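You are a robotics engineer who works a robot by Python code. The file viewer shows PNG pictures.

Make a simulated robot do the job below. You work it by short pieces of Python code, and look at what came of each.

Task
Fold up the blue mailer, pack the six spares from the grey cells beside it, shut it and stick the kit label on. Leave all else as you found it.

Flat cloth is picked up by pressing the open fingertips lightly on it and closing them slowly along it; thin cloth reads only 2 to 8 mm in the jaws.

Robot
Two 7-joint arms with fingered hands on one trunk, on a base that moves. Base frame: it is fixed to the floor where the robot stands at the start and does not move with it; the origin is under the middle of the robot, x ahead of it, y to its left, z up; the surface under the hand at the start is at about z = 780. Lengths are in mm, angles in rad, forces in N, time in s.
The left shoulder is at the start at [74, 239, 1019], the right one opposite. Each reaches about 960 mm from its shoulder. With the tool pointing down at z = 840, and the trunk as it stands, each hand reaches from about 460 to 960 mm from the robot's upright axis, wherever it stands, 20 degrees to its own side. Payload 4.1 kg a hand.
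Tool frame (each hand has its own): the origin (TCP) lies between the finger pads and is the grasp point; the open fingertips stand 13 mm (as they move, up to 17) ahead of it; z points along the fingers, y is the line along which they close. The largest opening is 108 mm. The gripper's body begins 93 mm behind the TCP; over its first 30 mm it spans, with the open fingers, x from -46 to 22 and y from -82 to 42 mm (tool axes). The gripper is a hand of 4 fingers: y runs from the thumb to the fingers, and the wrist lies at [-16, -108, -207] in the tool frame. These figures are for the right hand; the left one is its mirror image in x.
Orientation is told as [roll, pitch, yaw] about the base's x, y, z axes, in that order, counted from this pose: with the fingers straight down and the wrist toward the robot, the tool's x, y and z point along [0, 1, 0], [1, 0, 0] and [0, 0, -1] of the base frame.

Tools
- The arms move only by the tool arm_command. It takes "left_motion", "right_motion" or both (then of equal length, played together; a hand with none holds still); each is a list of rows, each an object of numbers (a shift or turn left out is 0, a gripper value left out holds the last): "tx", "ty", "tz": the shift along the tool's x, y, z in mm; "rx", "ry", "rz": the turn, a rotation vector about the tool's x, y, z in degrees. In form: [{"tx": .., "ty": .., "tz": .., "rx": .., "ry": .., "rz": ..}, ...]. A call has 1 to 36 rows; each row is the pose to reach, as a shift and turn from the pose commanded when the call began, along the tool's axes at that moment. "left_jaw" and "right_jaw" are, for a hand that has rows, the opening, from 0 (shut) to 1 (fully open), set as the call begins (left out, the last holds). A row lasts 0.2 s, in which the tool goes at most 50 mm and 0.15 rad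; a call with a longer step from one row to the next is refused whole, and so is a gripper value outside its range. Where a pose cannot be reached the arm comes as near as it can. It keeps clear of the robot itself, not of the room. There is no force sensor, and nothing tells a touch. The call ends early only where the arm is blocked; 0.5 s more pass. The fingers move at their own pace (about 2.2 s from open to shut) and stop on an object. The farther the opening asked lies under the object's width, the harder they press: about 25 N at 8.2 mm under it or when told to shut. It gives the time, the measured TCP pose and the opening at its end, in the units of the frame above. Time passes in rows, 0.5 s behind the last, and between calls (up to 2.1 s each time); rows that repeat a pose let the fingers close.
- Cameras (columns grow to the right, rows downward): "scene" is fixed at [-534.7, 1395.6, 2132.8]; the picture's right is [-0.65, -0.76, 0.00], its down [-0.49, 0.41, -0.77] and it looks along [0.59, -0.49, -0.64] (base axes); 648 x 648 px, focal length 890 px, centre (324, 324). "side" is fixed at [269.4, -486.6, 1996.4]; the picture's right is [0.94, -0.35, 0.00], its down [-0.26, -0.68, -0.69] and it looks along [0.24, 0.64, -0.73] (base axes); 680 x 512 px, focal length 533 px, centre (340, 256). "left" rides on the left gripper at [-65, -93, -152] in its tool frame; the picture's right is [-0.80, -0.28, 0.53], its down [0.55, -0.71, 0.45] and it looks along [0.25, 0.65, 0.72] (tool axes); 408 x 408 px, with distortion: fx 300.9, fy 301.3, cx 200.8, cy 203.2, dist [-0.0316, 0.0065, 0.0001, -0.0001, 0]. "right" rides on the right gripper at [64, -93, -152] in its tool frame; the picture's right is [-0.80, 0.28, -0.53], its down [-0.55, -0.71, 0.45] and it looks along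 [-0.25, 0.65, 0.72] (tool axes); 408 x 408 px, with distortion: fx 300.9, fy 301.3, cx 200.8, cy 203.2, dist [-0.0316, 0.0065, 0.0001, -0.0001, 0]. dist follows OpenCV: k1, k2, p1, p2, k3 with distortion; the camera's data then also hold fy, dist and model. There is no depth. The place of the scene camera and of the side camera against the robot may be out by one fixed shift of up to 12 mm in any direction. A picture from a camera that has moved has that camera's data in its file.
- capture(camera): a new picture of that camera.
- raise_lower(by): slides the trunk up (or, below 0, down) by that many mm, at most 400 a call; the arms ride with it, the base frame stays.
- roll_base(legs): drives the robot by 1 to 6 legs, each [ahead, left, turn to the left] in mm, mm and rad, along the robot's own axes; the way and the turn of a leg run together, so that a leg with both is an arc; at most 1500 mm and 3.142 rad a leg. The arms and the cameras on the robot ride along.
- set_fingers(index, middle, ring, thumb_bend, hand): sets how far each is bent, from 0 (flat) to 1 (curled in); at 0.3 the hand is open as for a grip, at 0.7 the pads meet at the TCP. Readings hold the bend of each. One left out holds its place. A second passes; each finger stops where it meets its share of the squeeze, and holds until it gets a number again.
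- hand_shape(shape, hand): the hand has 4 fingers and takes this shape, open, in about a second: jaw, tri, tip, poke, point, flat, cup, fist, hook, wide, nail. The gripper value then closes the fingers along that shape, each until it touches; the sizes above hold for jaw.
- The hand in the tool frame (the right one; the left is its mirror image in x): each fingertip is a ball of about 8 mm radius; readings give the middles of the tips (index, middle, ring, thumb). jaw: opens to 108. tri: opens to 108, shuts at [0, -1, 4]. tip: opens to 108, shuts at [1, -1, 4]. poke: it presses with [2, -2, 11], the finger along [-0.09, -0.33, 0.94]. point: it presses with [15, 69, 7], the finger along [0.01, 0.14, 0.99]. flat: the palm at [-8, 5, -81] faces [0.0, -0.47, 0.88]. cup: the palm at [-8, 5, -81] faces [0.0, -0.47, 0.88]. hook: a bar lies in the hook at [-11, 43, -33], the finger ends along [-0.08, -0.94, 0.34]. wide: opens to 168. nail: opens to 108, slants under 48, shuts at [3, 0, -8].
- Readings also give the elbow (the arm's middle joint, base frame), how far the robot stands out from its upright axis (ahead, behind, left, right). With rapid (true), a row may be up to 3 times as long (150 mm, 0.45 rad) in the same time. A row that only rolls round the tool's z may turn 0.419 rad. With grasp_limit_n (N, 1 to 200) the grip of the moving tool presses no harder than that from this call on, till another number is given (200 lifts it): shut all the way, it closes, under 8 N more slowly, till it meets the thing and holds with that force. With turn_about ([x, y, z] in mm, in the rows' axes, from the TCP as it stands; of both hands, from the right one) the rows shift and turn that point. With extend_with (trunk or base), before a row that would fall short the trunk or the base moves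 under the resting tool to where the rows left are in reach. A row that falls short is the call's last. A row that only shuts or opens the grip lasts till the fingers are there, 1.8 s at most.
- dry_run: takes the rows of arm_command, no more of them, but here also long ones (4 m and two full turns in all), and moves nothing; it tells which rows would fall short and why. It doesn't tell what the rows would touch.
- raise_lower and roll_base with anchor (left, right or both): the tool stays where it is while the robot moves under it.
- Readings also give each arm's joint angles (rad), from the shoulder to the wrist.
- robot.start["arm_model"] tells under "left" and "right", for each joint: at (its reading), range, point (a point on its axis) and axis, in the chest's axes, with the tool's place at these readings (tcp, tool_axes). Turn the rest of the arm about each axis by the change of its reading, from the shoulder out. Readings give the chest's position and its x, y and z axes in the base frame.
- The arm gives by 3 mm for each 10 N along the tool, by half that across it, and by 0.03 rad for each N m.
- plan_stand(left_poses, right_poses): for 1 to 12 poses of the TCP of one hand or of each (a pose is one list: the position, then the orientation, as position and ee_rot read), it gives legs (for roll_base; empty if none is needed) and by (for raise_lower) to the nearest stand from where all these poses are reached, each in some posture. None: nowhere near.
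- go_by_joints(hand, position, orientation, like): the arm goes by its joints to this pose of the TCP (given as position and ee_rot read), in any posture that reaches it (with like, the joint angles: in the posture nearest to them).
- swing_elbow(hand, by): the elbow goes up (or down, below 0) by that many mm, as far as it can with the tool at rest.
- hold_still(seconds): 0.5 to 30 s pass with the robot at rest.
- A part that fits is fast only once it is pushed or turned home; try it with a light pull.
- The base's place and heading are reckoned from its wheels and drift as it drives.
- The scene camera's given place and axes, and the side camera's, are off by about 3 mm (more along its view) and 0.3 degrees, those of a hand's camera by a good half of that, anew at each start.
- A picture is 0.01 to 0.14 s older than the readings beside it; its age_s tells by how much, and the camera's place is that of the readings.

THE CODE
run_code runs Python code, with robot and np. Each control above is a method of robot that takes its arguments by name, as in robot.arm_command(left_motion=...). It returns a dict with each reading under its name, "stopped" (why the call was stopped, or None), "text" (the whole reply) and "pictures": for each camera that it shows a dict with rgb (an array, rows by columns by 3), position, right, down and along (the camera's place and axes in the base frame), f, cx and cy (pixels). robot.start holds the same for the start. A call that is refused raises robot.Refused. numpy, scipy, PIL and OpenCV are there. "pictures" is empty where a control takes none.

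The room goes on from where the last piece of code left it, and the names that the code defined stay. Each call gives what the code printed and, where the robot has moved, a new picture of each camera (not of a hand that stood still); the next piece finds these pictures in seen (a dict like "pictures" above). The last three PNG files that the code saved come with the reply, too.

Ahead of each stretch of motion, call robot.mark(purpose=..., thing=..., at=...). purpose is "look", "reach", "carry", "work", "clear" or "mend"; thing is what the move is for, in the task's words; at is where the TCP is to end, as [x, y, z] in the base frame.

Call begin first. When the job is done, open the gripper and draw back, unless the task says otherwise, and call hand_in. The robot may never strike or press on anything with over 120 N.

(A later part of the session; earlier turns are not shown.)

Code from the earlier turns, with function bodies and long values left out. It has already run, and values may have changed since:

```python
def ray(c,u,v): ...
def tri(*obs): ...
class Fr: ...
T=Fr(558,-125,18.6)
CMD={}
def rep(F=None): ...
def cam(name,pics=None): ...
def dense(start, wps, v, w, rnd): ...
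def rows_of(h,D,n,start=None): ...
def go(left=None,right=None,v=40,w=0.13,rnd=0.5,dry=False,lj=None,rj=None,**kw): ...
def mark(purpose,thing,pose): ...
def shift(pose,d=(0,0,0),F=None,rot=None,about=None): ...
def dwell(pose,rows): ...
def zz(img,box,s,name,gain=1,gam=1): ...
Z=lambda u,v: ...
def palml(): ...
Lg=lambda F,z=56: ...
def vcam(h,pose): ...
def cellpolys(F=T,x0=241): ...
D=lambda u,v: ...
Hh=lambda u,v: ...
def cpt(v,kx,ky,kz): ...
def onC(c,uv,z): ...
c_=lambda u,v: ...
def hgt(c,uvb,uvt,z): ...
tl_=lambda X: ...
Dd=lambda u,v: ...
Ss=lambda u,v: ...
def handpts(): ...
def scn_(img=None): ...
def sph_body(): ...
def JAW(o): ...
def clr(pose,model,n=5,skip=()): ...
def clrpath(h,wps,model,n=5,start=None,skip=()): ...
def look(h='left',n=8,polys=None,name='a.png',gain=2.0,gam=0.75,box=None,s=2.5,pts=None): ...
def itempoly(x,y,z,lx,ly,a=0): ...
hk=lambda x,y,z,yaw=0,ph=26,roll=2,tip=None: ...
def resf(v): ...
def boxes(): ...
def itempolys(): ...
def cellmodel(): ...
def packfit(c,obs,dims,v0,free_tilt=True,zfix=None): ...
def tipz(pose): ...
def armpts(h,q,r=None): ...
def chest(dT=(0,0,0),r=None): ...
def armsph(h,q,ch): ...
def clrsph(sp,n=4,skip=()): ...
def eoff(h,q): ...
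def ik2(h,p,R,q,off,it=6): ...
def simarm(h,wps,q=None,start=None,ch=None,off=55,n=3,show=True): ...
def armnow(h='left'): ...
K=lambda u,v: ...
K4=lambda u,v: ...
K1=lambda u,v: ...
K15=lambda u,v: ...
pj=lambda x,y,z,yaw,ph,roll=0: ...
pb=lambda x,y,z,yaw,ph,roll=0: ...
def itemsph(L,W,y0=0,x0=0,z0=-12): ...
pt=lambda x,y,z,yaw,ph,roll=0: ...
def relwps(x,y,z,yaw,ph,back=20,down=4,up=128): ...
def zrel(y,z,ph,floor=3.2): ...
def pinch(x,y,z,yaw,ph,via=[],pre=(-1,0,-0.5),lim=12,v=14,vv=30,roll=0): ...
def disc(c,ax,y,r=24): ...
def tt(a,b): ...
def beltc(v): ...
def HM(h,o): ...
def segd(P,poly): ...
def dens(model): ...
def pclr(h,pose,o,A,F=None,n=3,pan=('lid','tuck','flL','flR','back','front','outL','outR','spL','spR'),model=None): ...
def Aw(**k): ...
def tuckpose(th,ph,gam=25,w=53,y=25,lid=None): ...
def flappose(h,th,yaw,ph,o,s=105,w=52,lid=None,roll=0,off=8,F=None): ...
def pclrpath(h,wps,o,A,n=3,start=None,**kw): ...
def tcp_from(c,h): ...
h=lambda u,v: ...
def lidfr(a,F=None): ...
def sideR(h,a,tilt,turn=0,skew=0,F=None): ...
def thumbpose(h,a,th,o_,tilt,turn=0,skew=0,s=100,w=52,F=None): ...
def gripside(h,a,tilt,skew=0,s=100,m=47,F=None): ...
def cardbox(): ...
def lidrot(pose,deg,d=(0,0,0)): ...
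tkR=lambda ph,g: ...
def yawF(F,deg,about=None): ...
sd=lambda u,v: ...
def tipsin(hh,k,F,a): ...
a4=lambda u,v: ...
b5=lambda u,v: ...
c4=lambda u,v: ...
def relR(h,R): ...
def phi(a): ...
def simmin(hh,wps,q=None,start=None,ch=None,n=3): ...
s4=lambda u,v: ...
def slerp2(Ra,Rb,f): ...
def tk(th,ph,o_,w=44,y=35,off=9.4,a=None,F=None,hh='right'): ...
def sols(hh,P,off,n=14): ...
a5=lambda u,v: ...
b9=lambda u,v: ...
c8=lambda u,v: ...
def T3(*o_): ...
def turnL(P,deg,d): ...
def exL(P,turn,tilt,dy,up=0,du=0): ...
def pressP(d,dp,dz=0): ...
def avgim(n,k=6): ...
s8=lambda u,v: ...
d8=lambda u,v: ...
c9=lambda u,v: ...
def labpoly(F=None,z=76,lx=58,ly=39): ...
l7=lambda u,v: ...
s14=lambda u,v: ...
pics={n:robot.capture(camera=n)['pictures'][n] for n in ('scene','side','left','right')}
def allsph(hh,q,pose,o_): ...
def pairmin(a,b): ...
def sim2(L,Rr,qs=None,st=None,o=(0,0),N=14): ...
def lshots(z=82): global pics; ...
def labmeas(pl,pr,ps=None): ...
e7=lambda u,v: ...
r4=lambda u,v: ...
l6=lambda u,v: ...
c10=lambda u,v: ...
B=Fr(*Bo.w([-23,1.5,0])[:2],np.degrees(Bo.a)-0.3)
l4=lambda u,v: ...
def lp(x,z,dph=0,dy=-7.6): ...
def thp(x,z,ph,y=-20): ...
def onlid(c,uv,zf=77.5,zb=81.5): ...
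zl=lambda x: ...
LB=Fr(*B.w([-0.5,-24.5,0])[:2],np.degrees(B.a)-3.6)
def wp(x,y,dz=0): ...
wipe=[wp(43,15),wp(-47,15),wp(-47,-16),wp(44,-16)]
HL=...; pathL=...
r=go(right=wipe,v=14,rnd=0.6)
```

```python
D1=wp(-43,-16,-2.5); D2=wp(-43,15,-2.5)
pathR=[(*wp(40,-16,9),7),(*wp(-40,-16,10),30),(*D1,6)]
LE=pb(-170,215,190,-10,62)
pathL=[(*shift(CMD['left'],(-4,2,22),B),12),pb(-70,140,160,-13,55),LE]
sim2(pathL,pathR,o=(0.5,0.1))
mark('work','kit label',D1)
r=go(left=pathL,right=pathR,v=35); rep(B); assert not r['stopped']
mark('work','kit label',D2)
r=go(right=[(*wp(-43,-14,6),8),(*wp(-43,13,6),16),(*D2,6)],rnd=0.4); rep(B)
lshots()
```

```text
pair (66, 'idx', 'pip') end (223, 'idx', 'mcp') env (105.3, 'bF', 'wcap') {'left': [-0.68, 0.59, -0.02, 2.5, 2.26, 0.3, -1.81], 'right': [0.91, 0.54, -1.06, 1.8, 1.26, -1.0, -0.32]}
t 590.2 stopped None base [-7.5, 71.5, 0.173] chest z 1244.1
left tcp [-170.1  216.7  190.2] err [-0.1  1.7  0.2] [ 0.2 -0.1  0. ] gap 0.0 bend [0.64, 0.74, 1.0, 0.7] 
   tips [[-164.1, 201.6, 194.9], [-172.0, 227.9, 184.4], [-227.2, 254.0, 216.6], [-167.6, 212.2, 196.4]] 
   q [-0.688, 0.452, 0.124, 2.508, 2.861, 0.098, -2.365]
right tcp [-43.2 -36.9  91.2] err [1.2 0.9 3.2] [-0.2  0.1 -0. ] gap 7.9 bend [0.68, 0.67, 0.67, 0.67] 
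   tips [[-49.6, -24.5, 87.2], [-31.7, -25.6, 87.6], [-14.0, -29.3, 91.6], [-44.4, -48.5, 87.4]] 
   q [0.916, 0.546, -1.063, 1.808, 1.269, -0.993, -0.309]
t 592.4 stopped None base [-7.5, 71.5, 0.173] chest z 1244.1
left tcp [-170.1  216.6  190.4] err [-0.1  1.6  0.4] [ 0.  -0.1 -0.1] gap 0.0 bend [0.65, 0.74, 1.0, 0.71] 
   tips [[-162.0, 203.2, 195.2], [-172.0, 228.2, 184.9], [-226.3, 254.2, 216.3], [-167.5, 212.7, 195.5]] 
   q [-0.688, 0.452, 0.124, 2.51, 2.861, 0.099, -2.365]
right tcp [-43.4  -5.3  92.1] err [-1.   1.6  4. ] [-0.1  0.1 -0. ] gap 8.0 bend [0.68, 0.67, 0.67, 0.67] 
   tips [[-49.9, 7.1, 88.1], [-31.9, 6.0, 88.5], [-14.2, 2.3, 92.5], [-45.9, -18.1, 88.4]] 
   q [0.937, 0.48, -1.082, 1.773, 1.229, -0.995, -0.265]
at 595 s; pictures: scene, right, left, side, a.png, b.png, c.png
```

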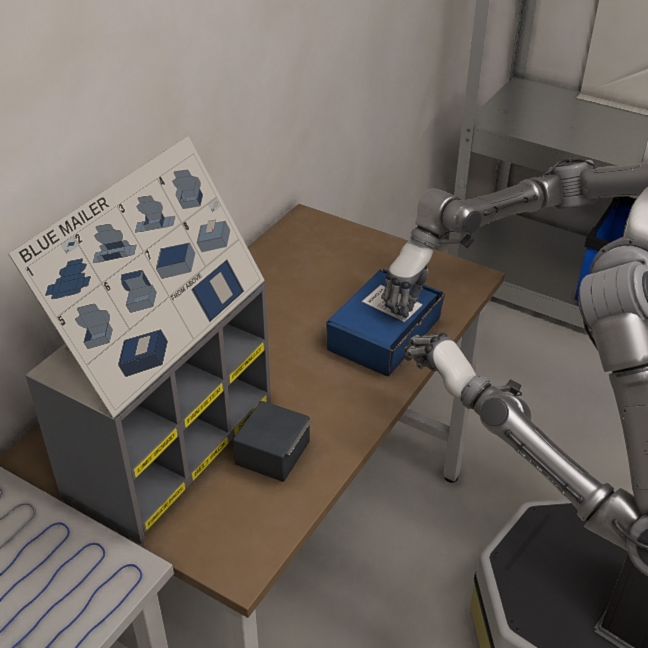

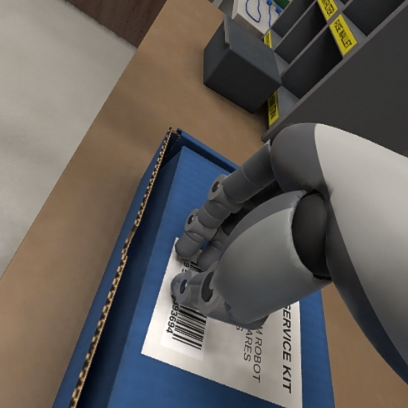

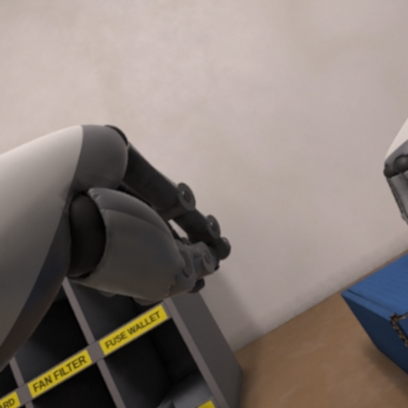

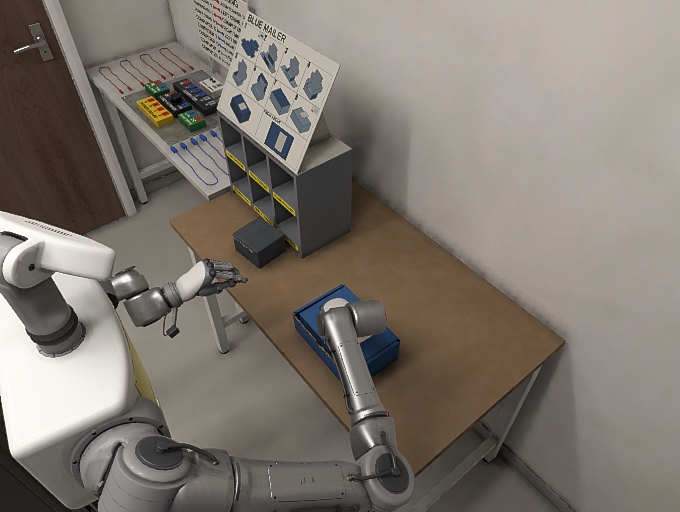

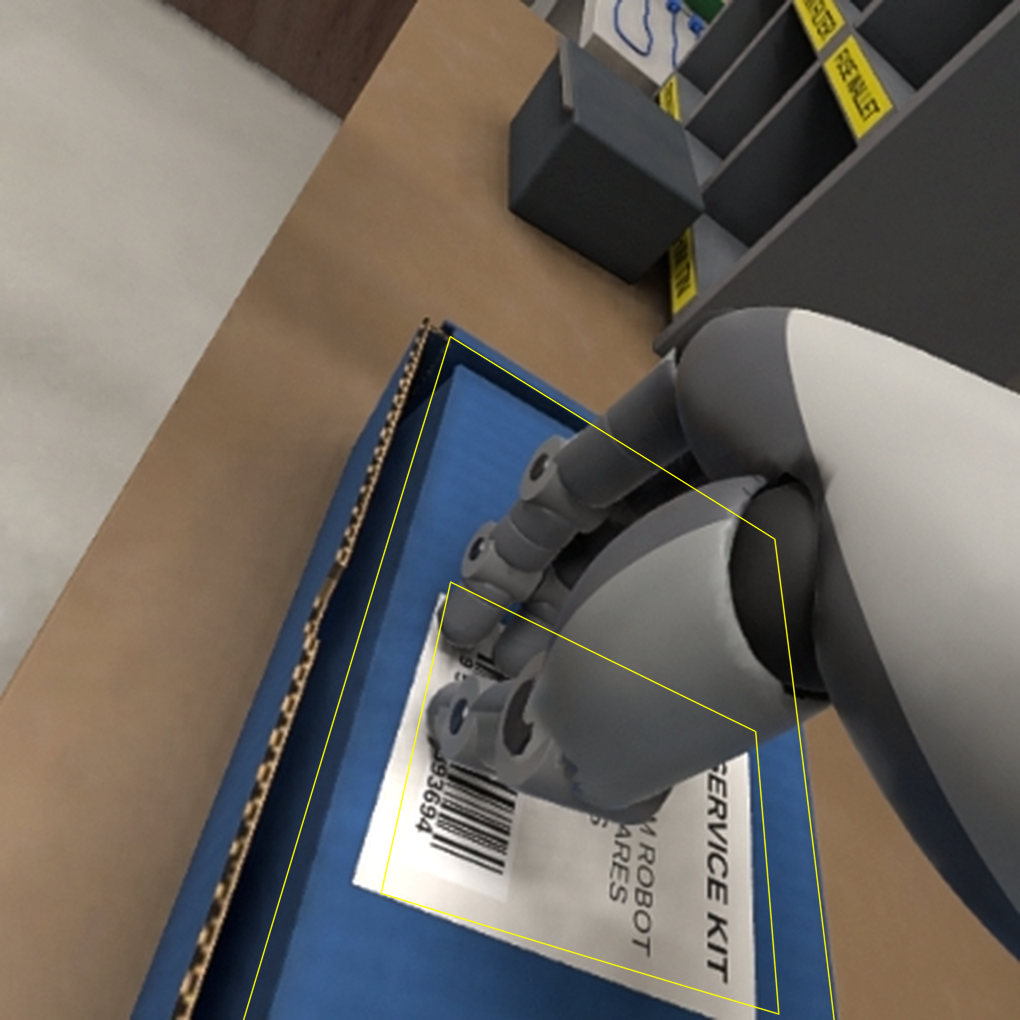

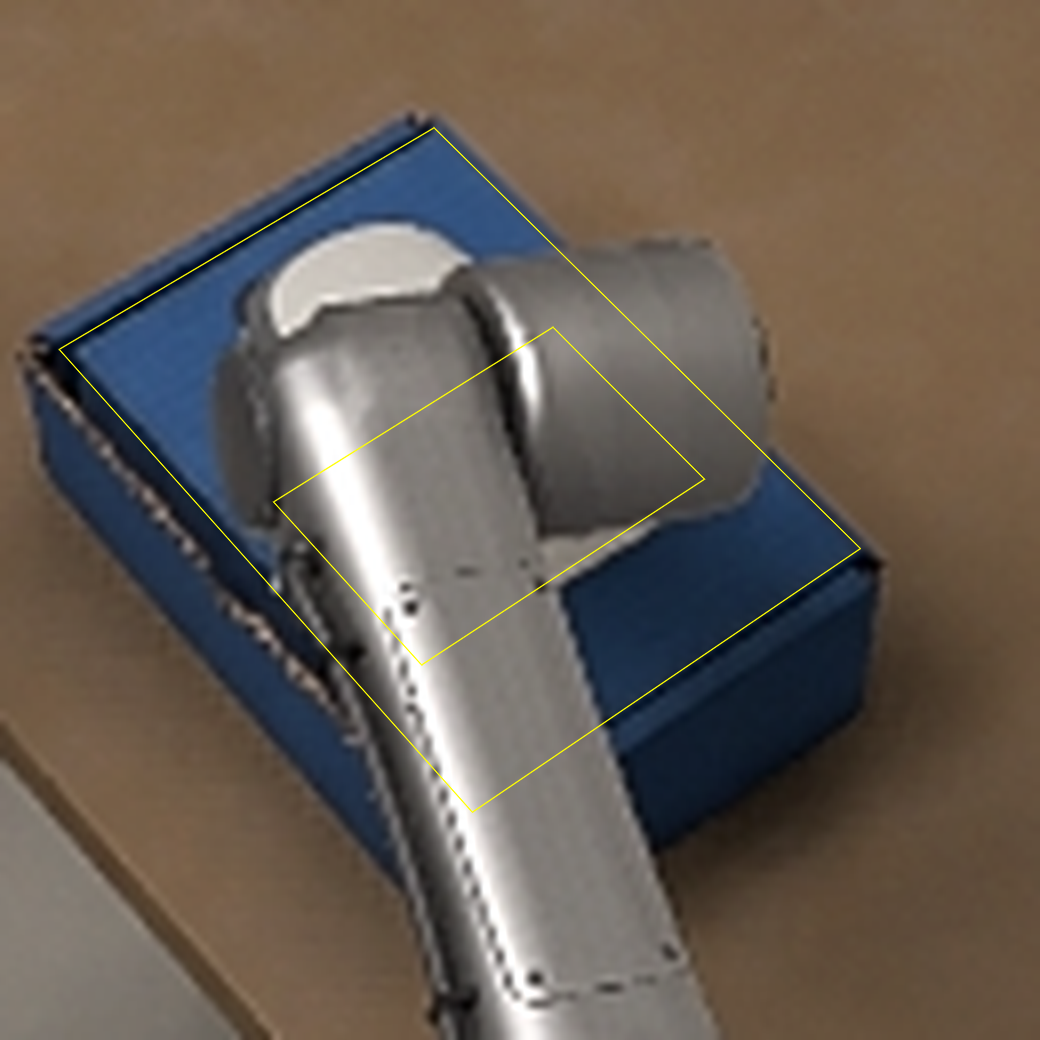

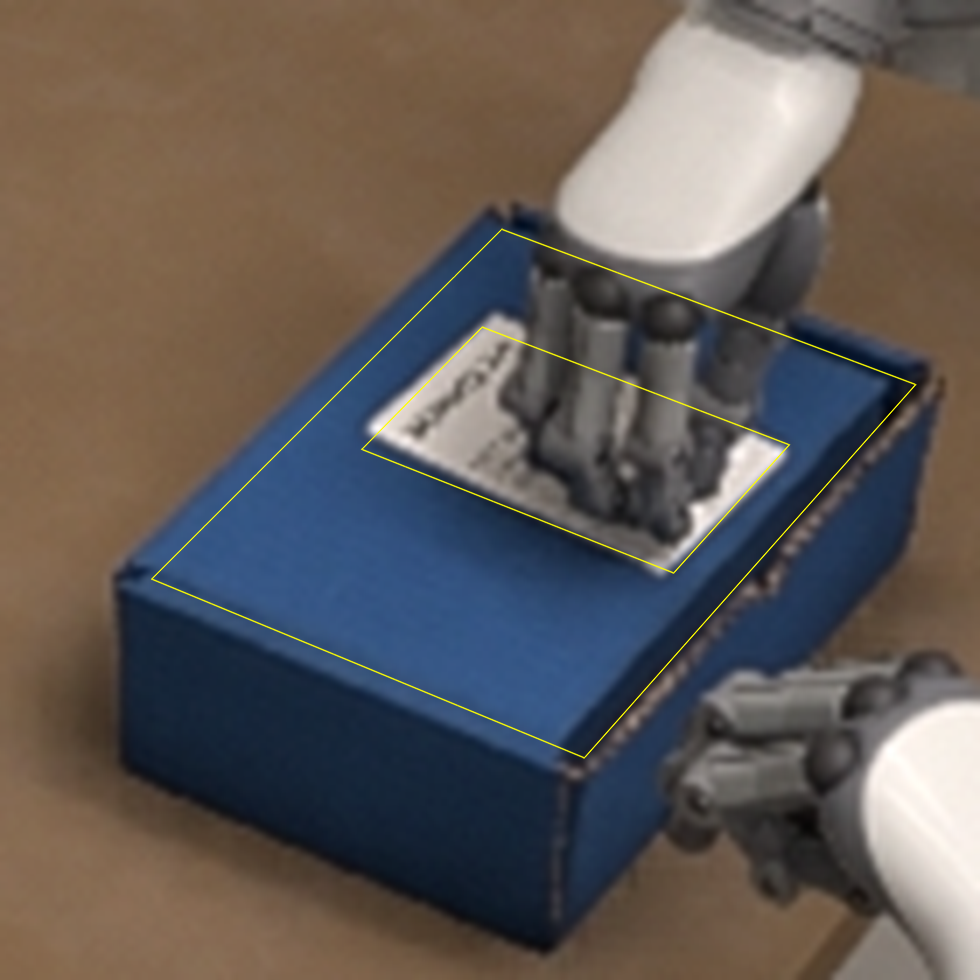

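```python
RE=pb(-70,-300,230,55,22)
pathR=[(*shift(CMD['right'],(0,-2,30),B),14),pb(-50,-120,185,72,10),RE]
sim2(None,pathR,o=(1,1))
mark('clear','mailer',RE)
r=go(left=[dwell(CMD['left'],8)],right=pathR,lj=1,rj=1,v=38); rep(B)
lshots()
```

```text
pair (176, 'idx', 'pip') end (441, 'idx', 'idx') env (163.2, 'bR', 'wcap') {'left': [-0.68, 0.45, 0.12, 2.5, 2.85, 0.11, -2.36], 'right': [0.51, 1.22, -0.54, 2.18, 1.56, -0.69, -0.27]}
t 599.2 stopped None base [-7.5, 71.5, 0.173] chest z 1244.2
left tcp [-170.5  216.2  191. ] err [-0.5  1.2  1. ] [ 0.1  0.  -0.1] gap 104.5 bend [0.3, 0.3, 0.95, 0.32] 
   tips [[-140.3, 201.9, 242.8], [-137.3, 219.2, 244.0], [-221.4, 252.9, 212.5], [-195.4, 227.8, 136.5]] 
   q [-0.688, 0.456, 0.127, 2.51, 2.862, 0.099, -2.363]
right tcp [ -71.  -300.1  231. ] err [-1.  -0.1  1. ] [0.1 0.1 0.2] gap 104.0 bend [0.31, 0.3, 0.3, 0.31] 
   tips [[-44.9, -247.8, 250.5], [-29.4, -257.0, 250.8], [-14.5, -268.3, 253.5], [-97.9, -349.8, 206.1]] 
   q [0.499, 1.225, -0.529, 2.192, 1.559, -0.691, -0.267]
at 599 s; pictures: scene, right, left, side, a.png, b.png, c.png
```

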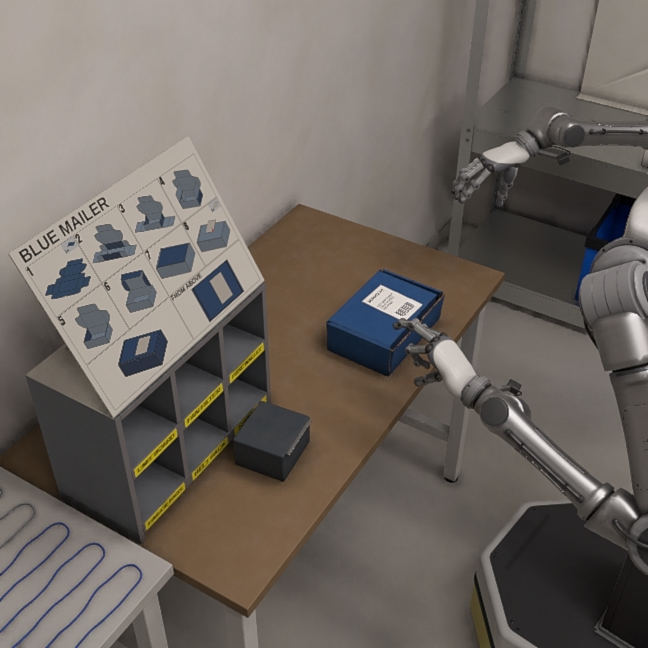

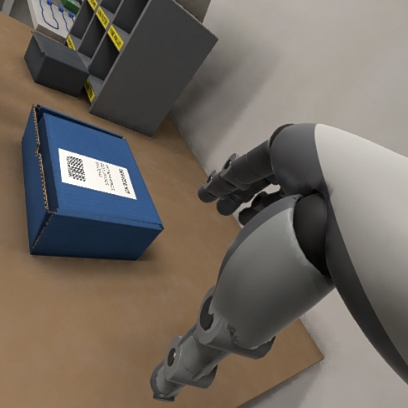

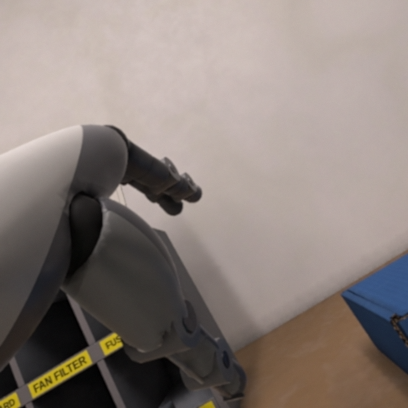

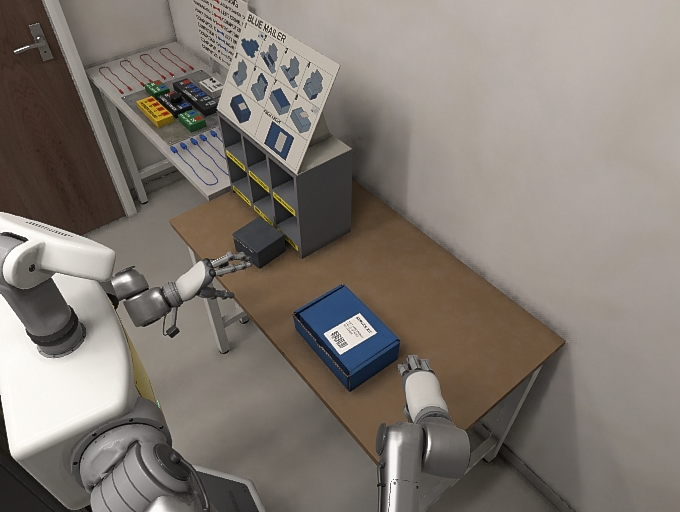

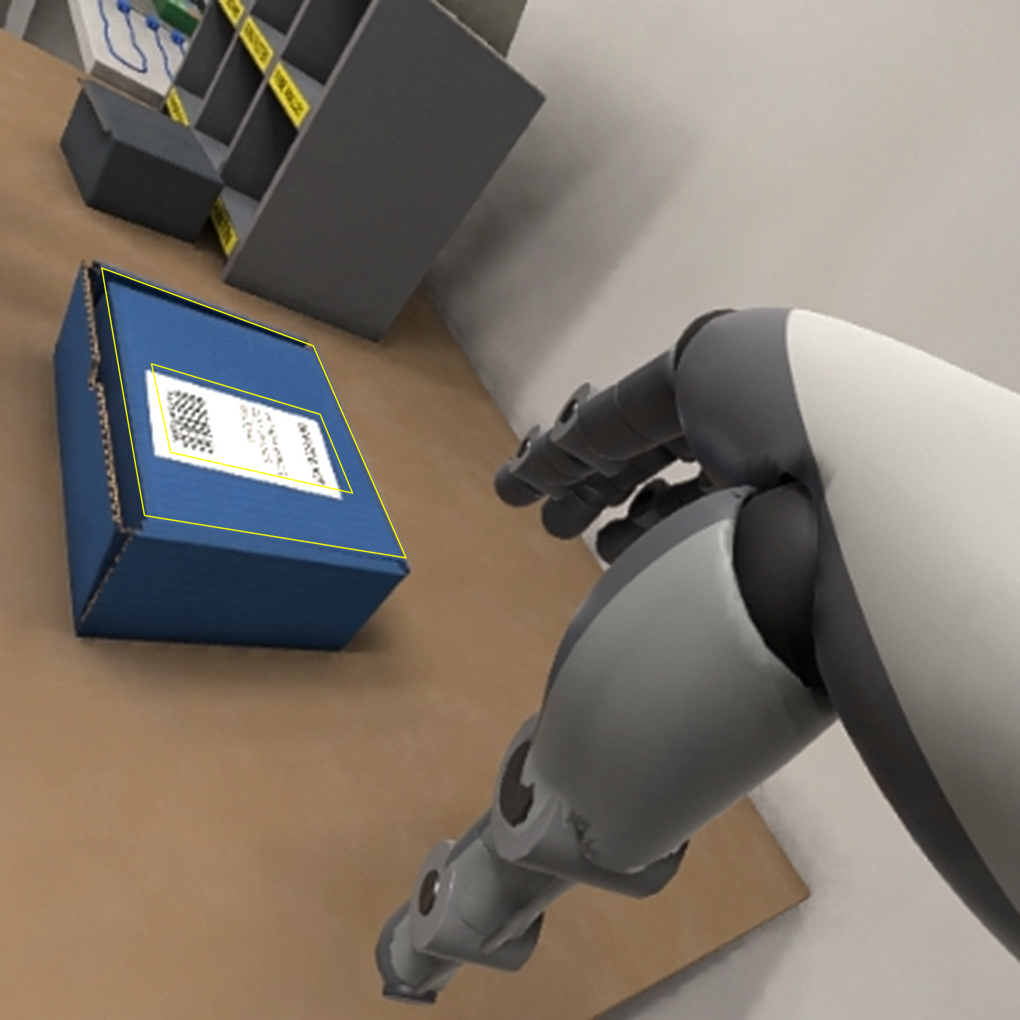

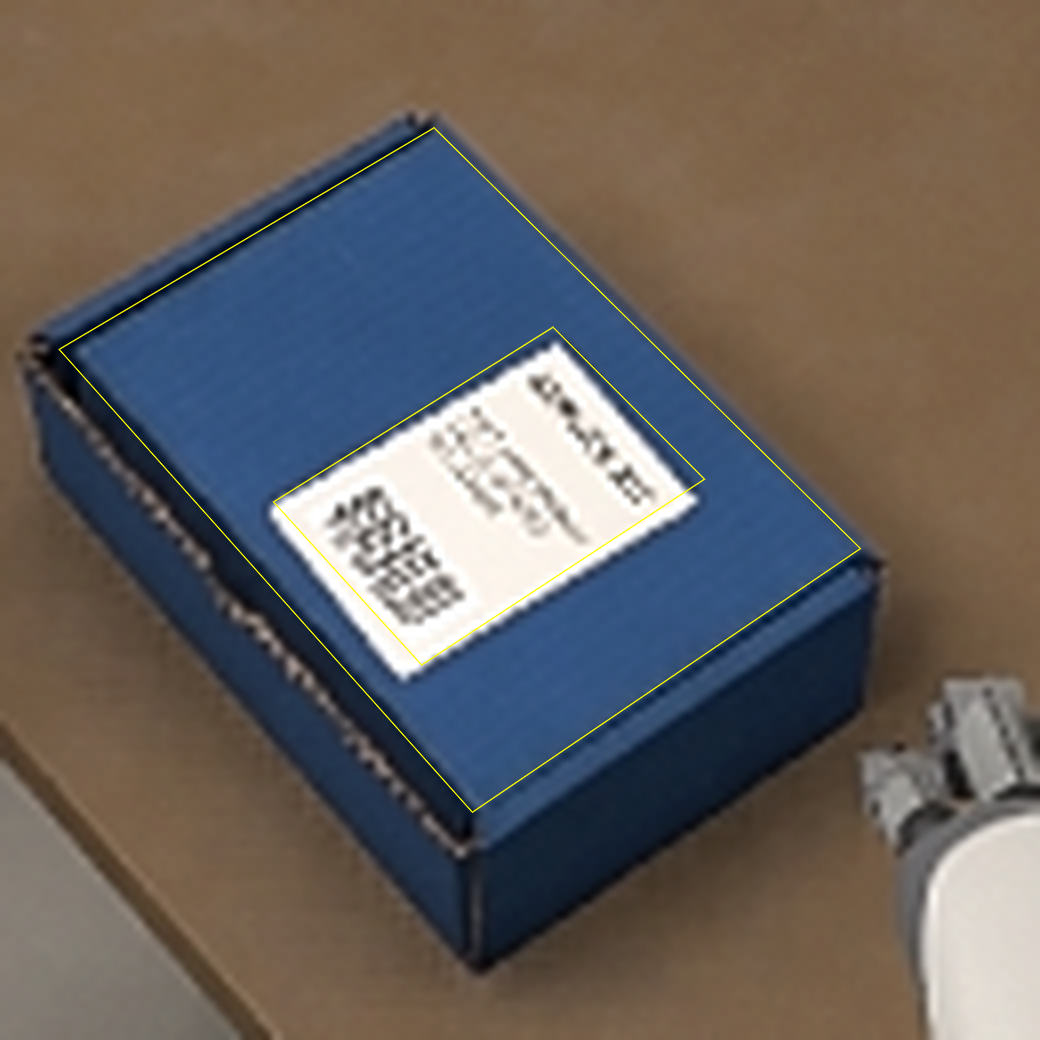

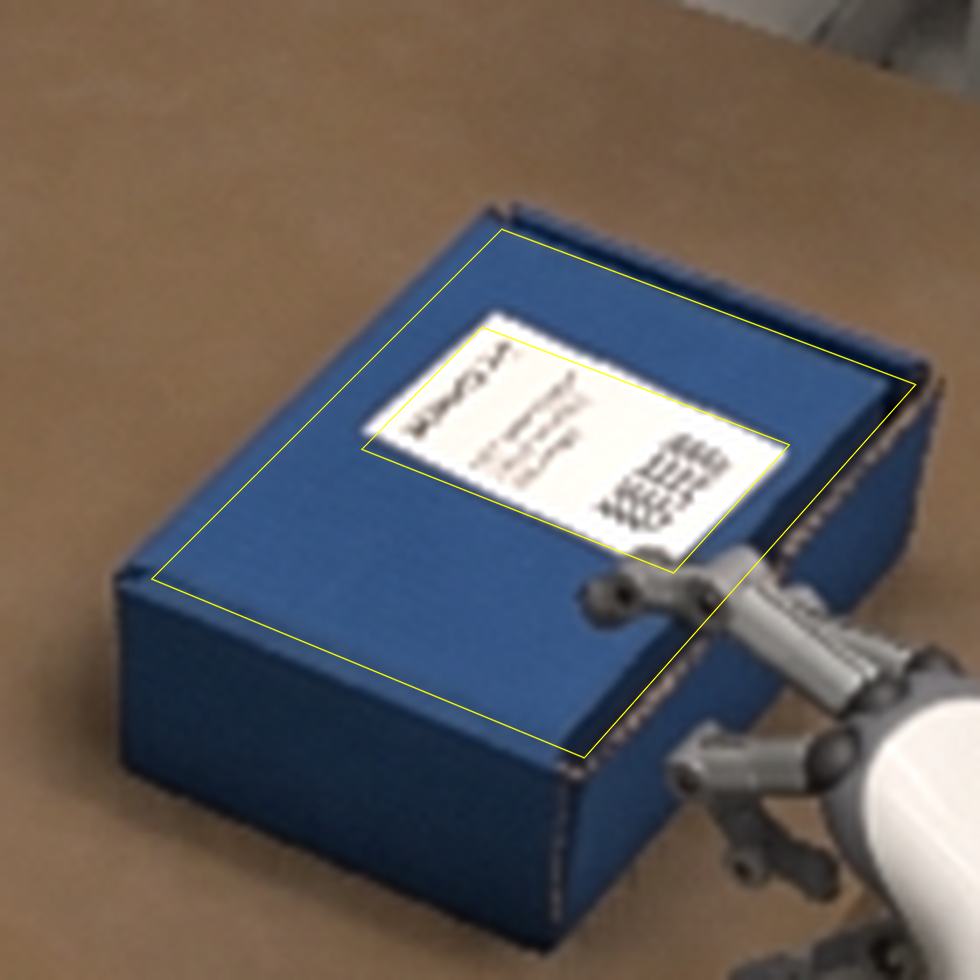

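```python
IR=avgim('right',6); zz(IR,(10,90,180,270),6,'a.png',1.5,0.75)
IS=avgim('side',8); zz(IS,(285,275,415,395),8,'b.png',1.3,0.8)
IC=avgim('scene',8); zz(IC,(100,280,330,560),4,'c.png',1.5,0.7)
```

```text
at 599 s; pictures: a.png, b.png, c.png
```

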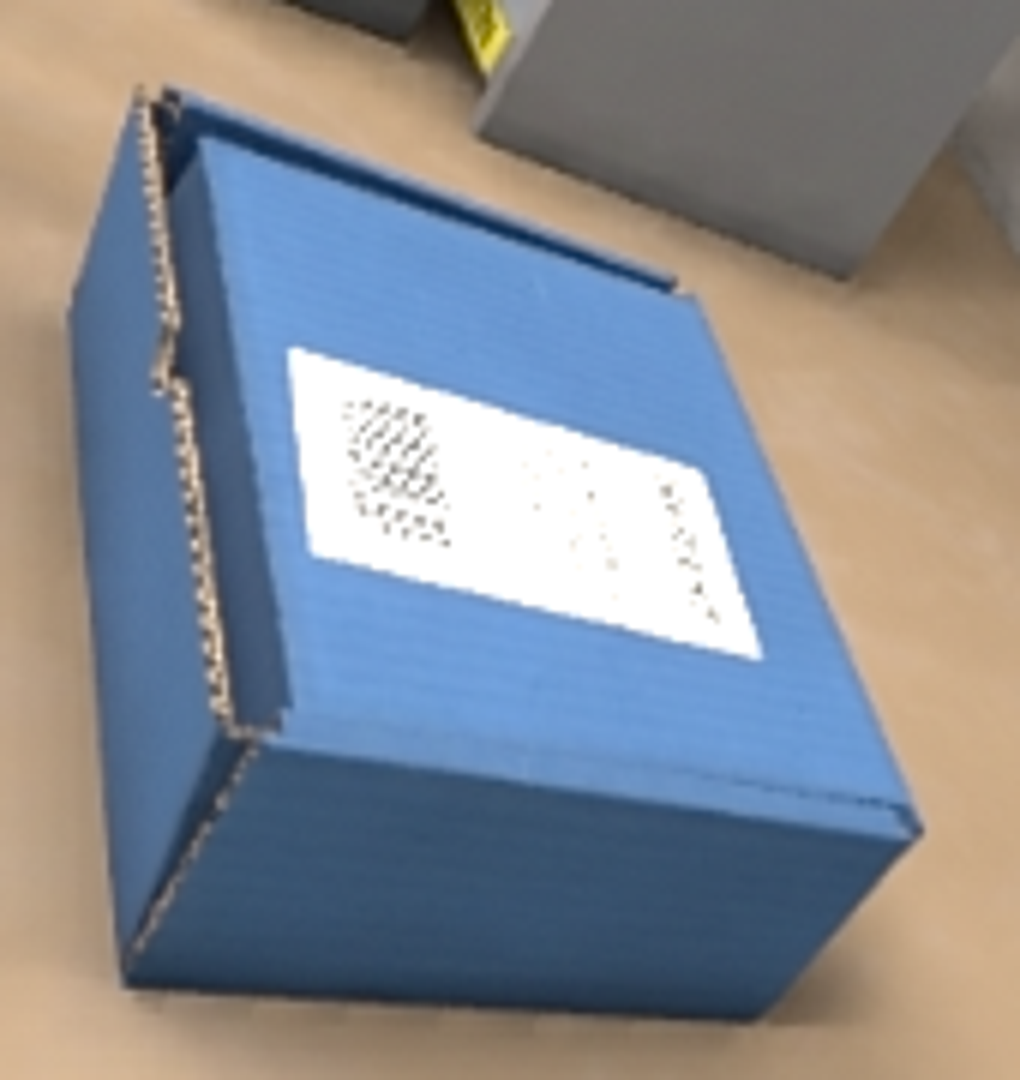

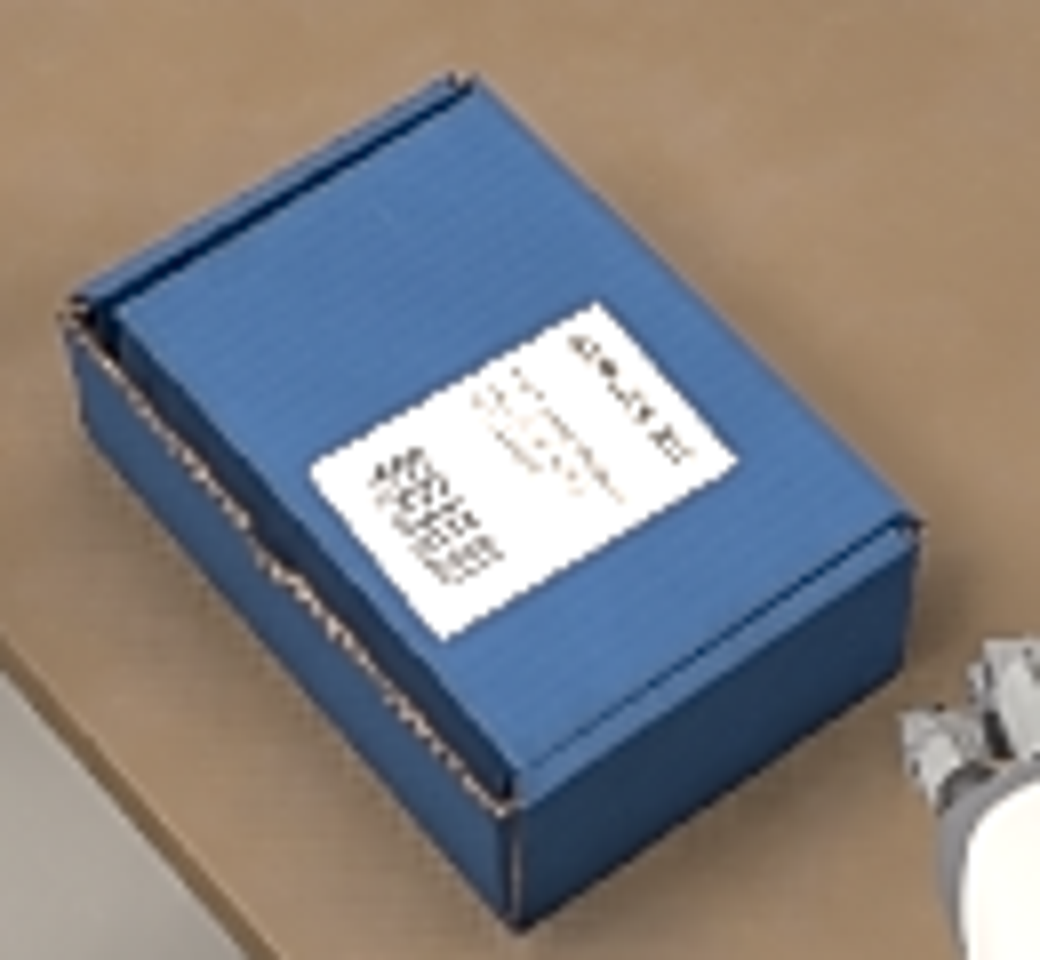

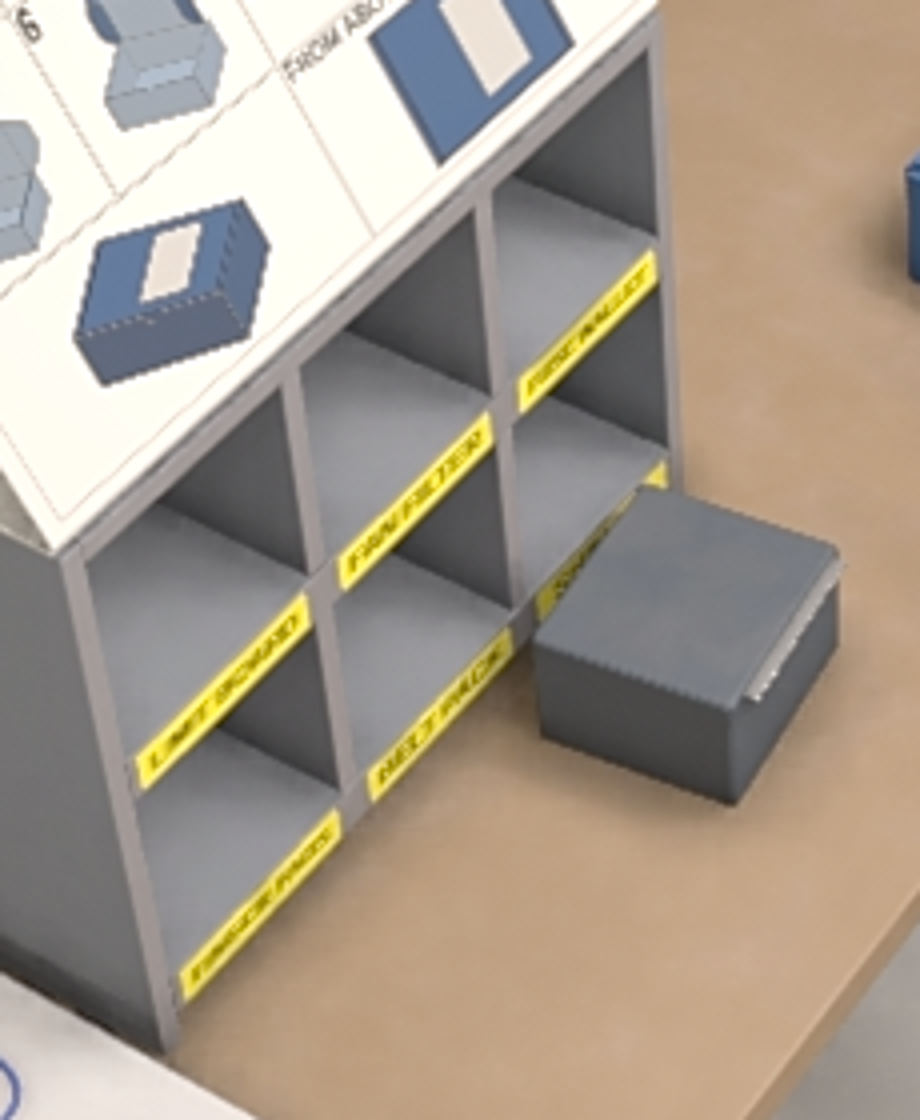

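```python
cr,cs,cc=cam('right',pics),cam('side',pics),cam('scene',pics)
q6=lambda u,v:(10+u/6,90+v/6); t8=lambda u,v:(285+u/8,275+v/8)
def ony(c,uv,y):
    d=ray(c,*uv)@B.R; o=B.l(c['position']); return (o+d*(y-o[1])/d[1]).round(1)
for nm,uv,y in (('floor FR',(123,988),-122),('floor BR',(765,1020),-122),('side wall top front',(255,742),-122),('side wall top back',(908,838),-122),('front wall top R',(229,730),-119),('back wall top R',(922,826),-119),('lid FR',(291,712),-112),('lid BR',(908,800),-112),
   ('floor FL',(68,318),119),('front wall top L',(141,92),117),('side top front L',(168,90),120),('lid FL',(200,140),109),('lid BL',(697,297),109),('side top back L',(678,277),117)): print(nm,ony(cr,q6(*uv),y))
for nm,a_,b_ in (('front top R',(229,730),(505,812)),('front top L',(141,92),(62,322)),('lid FR',(291,712),(518,768)),('lid FL',(200,140),(120,308)),('lid BL',(697,297),(478,85)),('lid BR',(908,800),(905,512)),('floor FR',(123,988),(520,935)),('floor BR',(765,1020),(902,668)),('lab nL',(288,348),(308,467)),('lab nR',(312,555),(445,641)),('lab fR',(763,660),(740,460)),('lab fL',(703,470),(597,302))):
    X,e=tri((cr,*q6(*a_)),(cs,*t8(*b_))); print(nm,B.l(X).round(1),np.abs(e).max())
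print(T.l(B.o))
```

```text
floor FR [ -77.6 -122.     1.6]
floor BR [  84.3 -122.     1.8]
side wall top front [ -79.1 -122.    79.3]
side wall top back [  81.1 -122.    78.4]
front wall top R [ -83.3 -119.    78.5]
back wall top R [  85.6 -119.    80.4]
lid FR [ -70.9 -112.    79. ]
lid BR [  82.9 -112.    81.9]
floor FL [-75.1 119.   -0.8]
front wall top L [-81.7 117.   77.3]
side top front L [-75.2 120.   79.2]
lid FL [-66.  109.   73.9]
lid BL [ 87.3 109.   81.1]
side top back L [ 82.2 117.   81.4]
front top R [ -82.7 -119.    78.6] 0.6
front top L [-82.6 117.6  76.7] 0.8
lid FR [ -68.4 -107.7   74.9] 0.3
lid FL [-63.9 113.9  71.5] 0.5
lid BL [ 88.8 112.6  79.2] 0.3
lid BR [  84.9 -111.7   80.9] 0.6
floor FR [ -76.4 -120.4   -0.4] 0.3
floor BR [  85.5 -120.9    0.4] 0.0
lab nL [-52.6  22.1  73.7] 0.1
lab nR [-58.3 -58.5  75.8] 0.0
lab fR [ 58.8 -62.7  76.7] 0.2
lab fL [61.9 13.9 78.7] 0.1
[136.10393615 369.86101108   0.        ]
at 599 s; pictures: none, as the robot has not moved
```

Request:
hand_in()

```text
Handed in.
```

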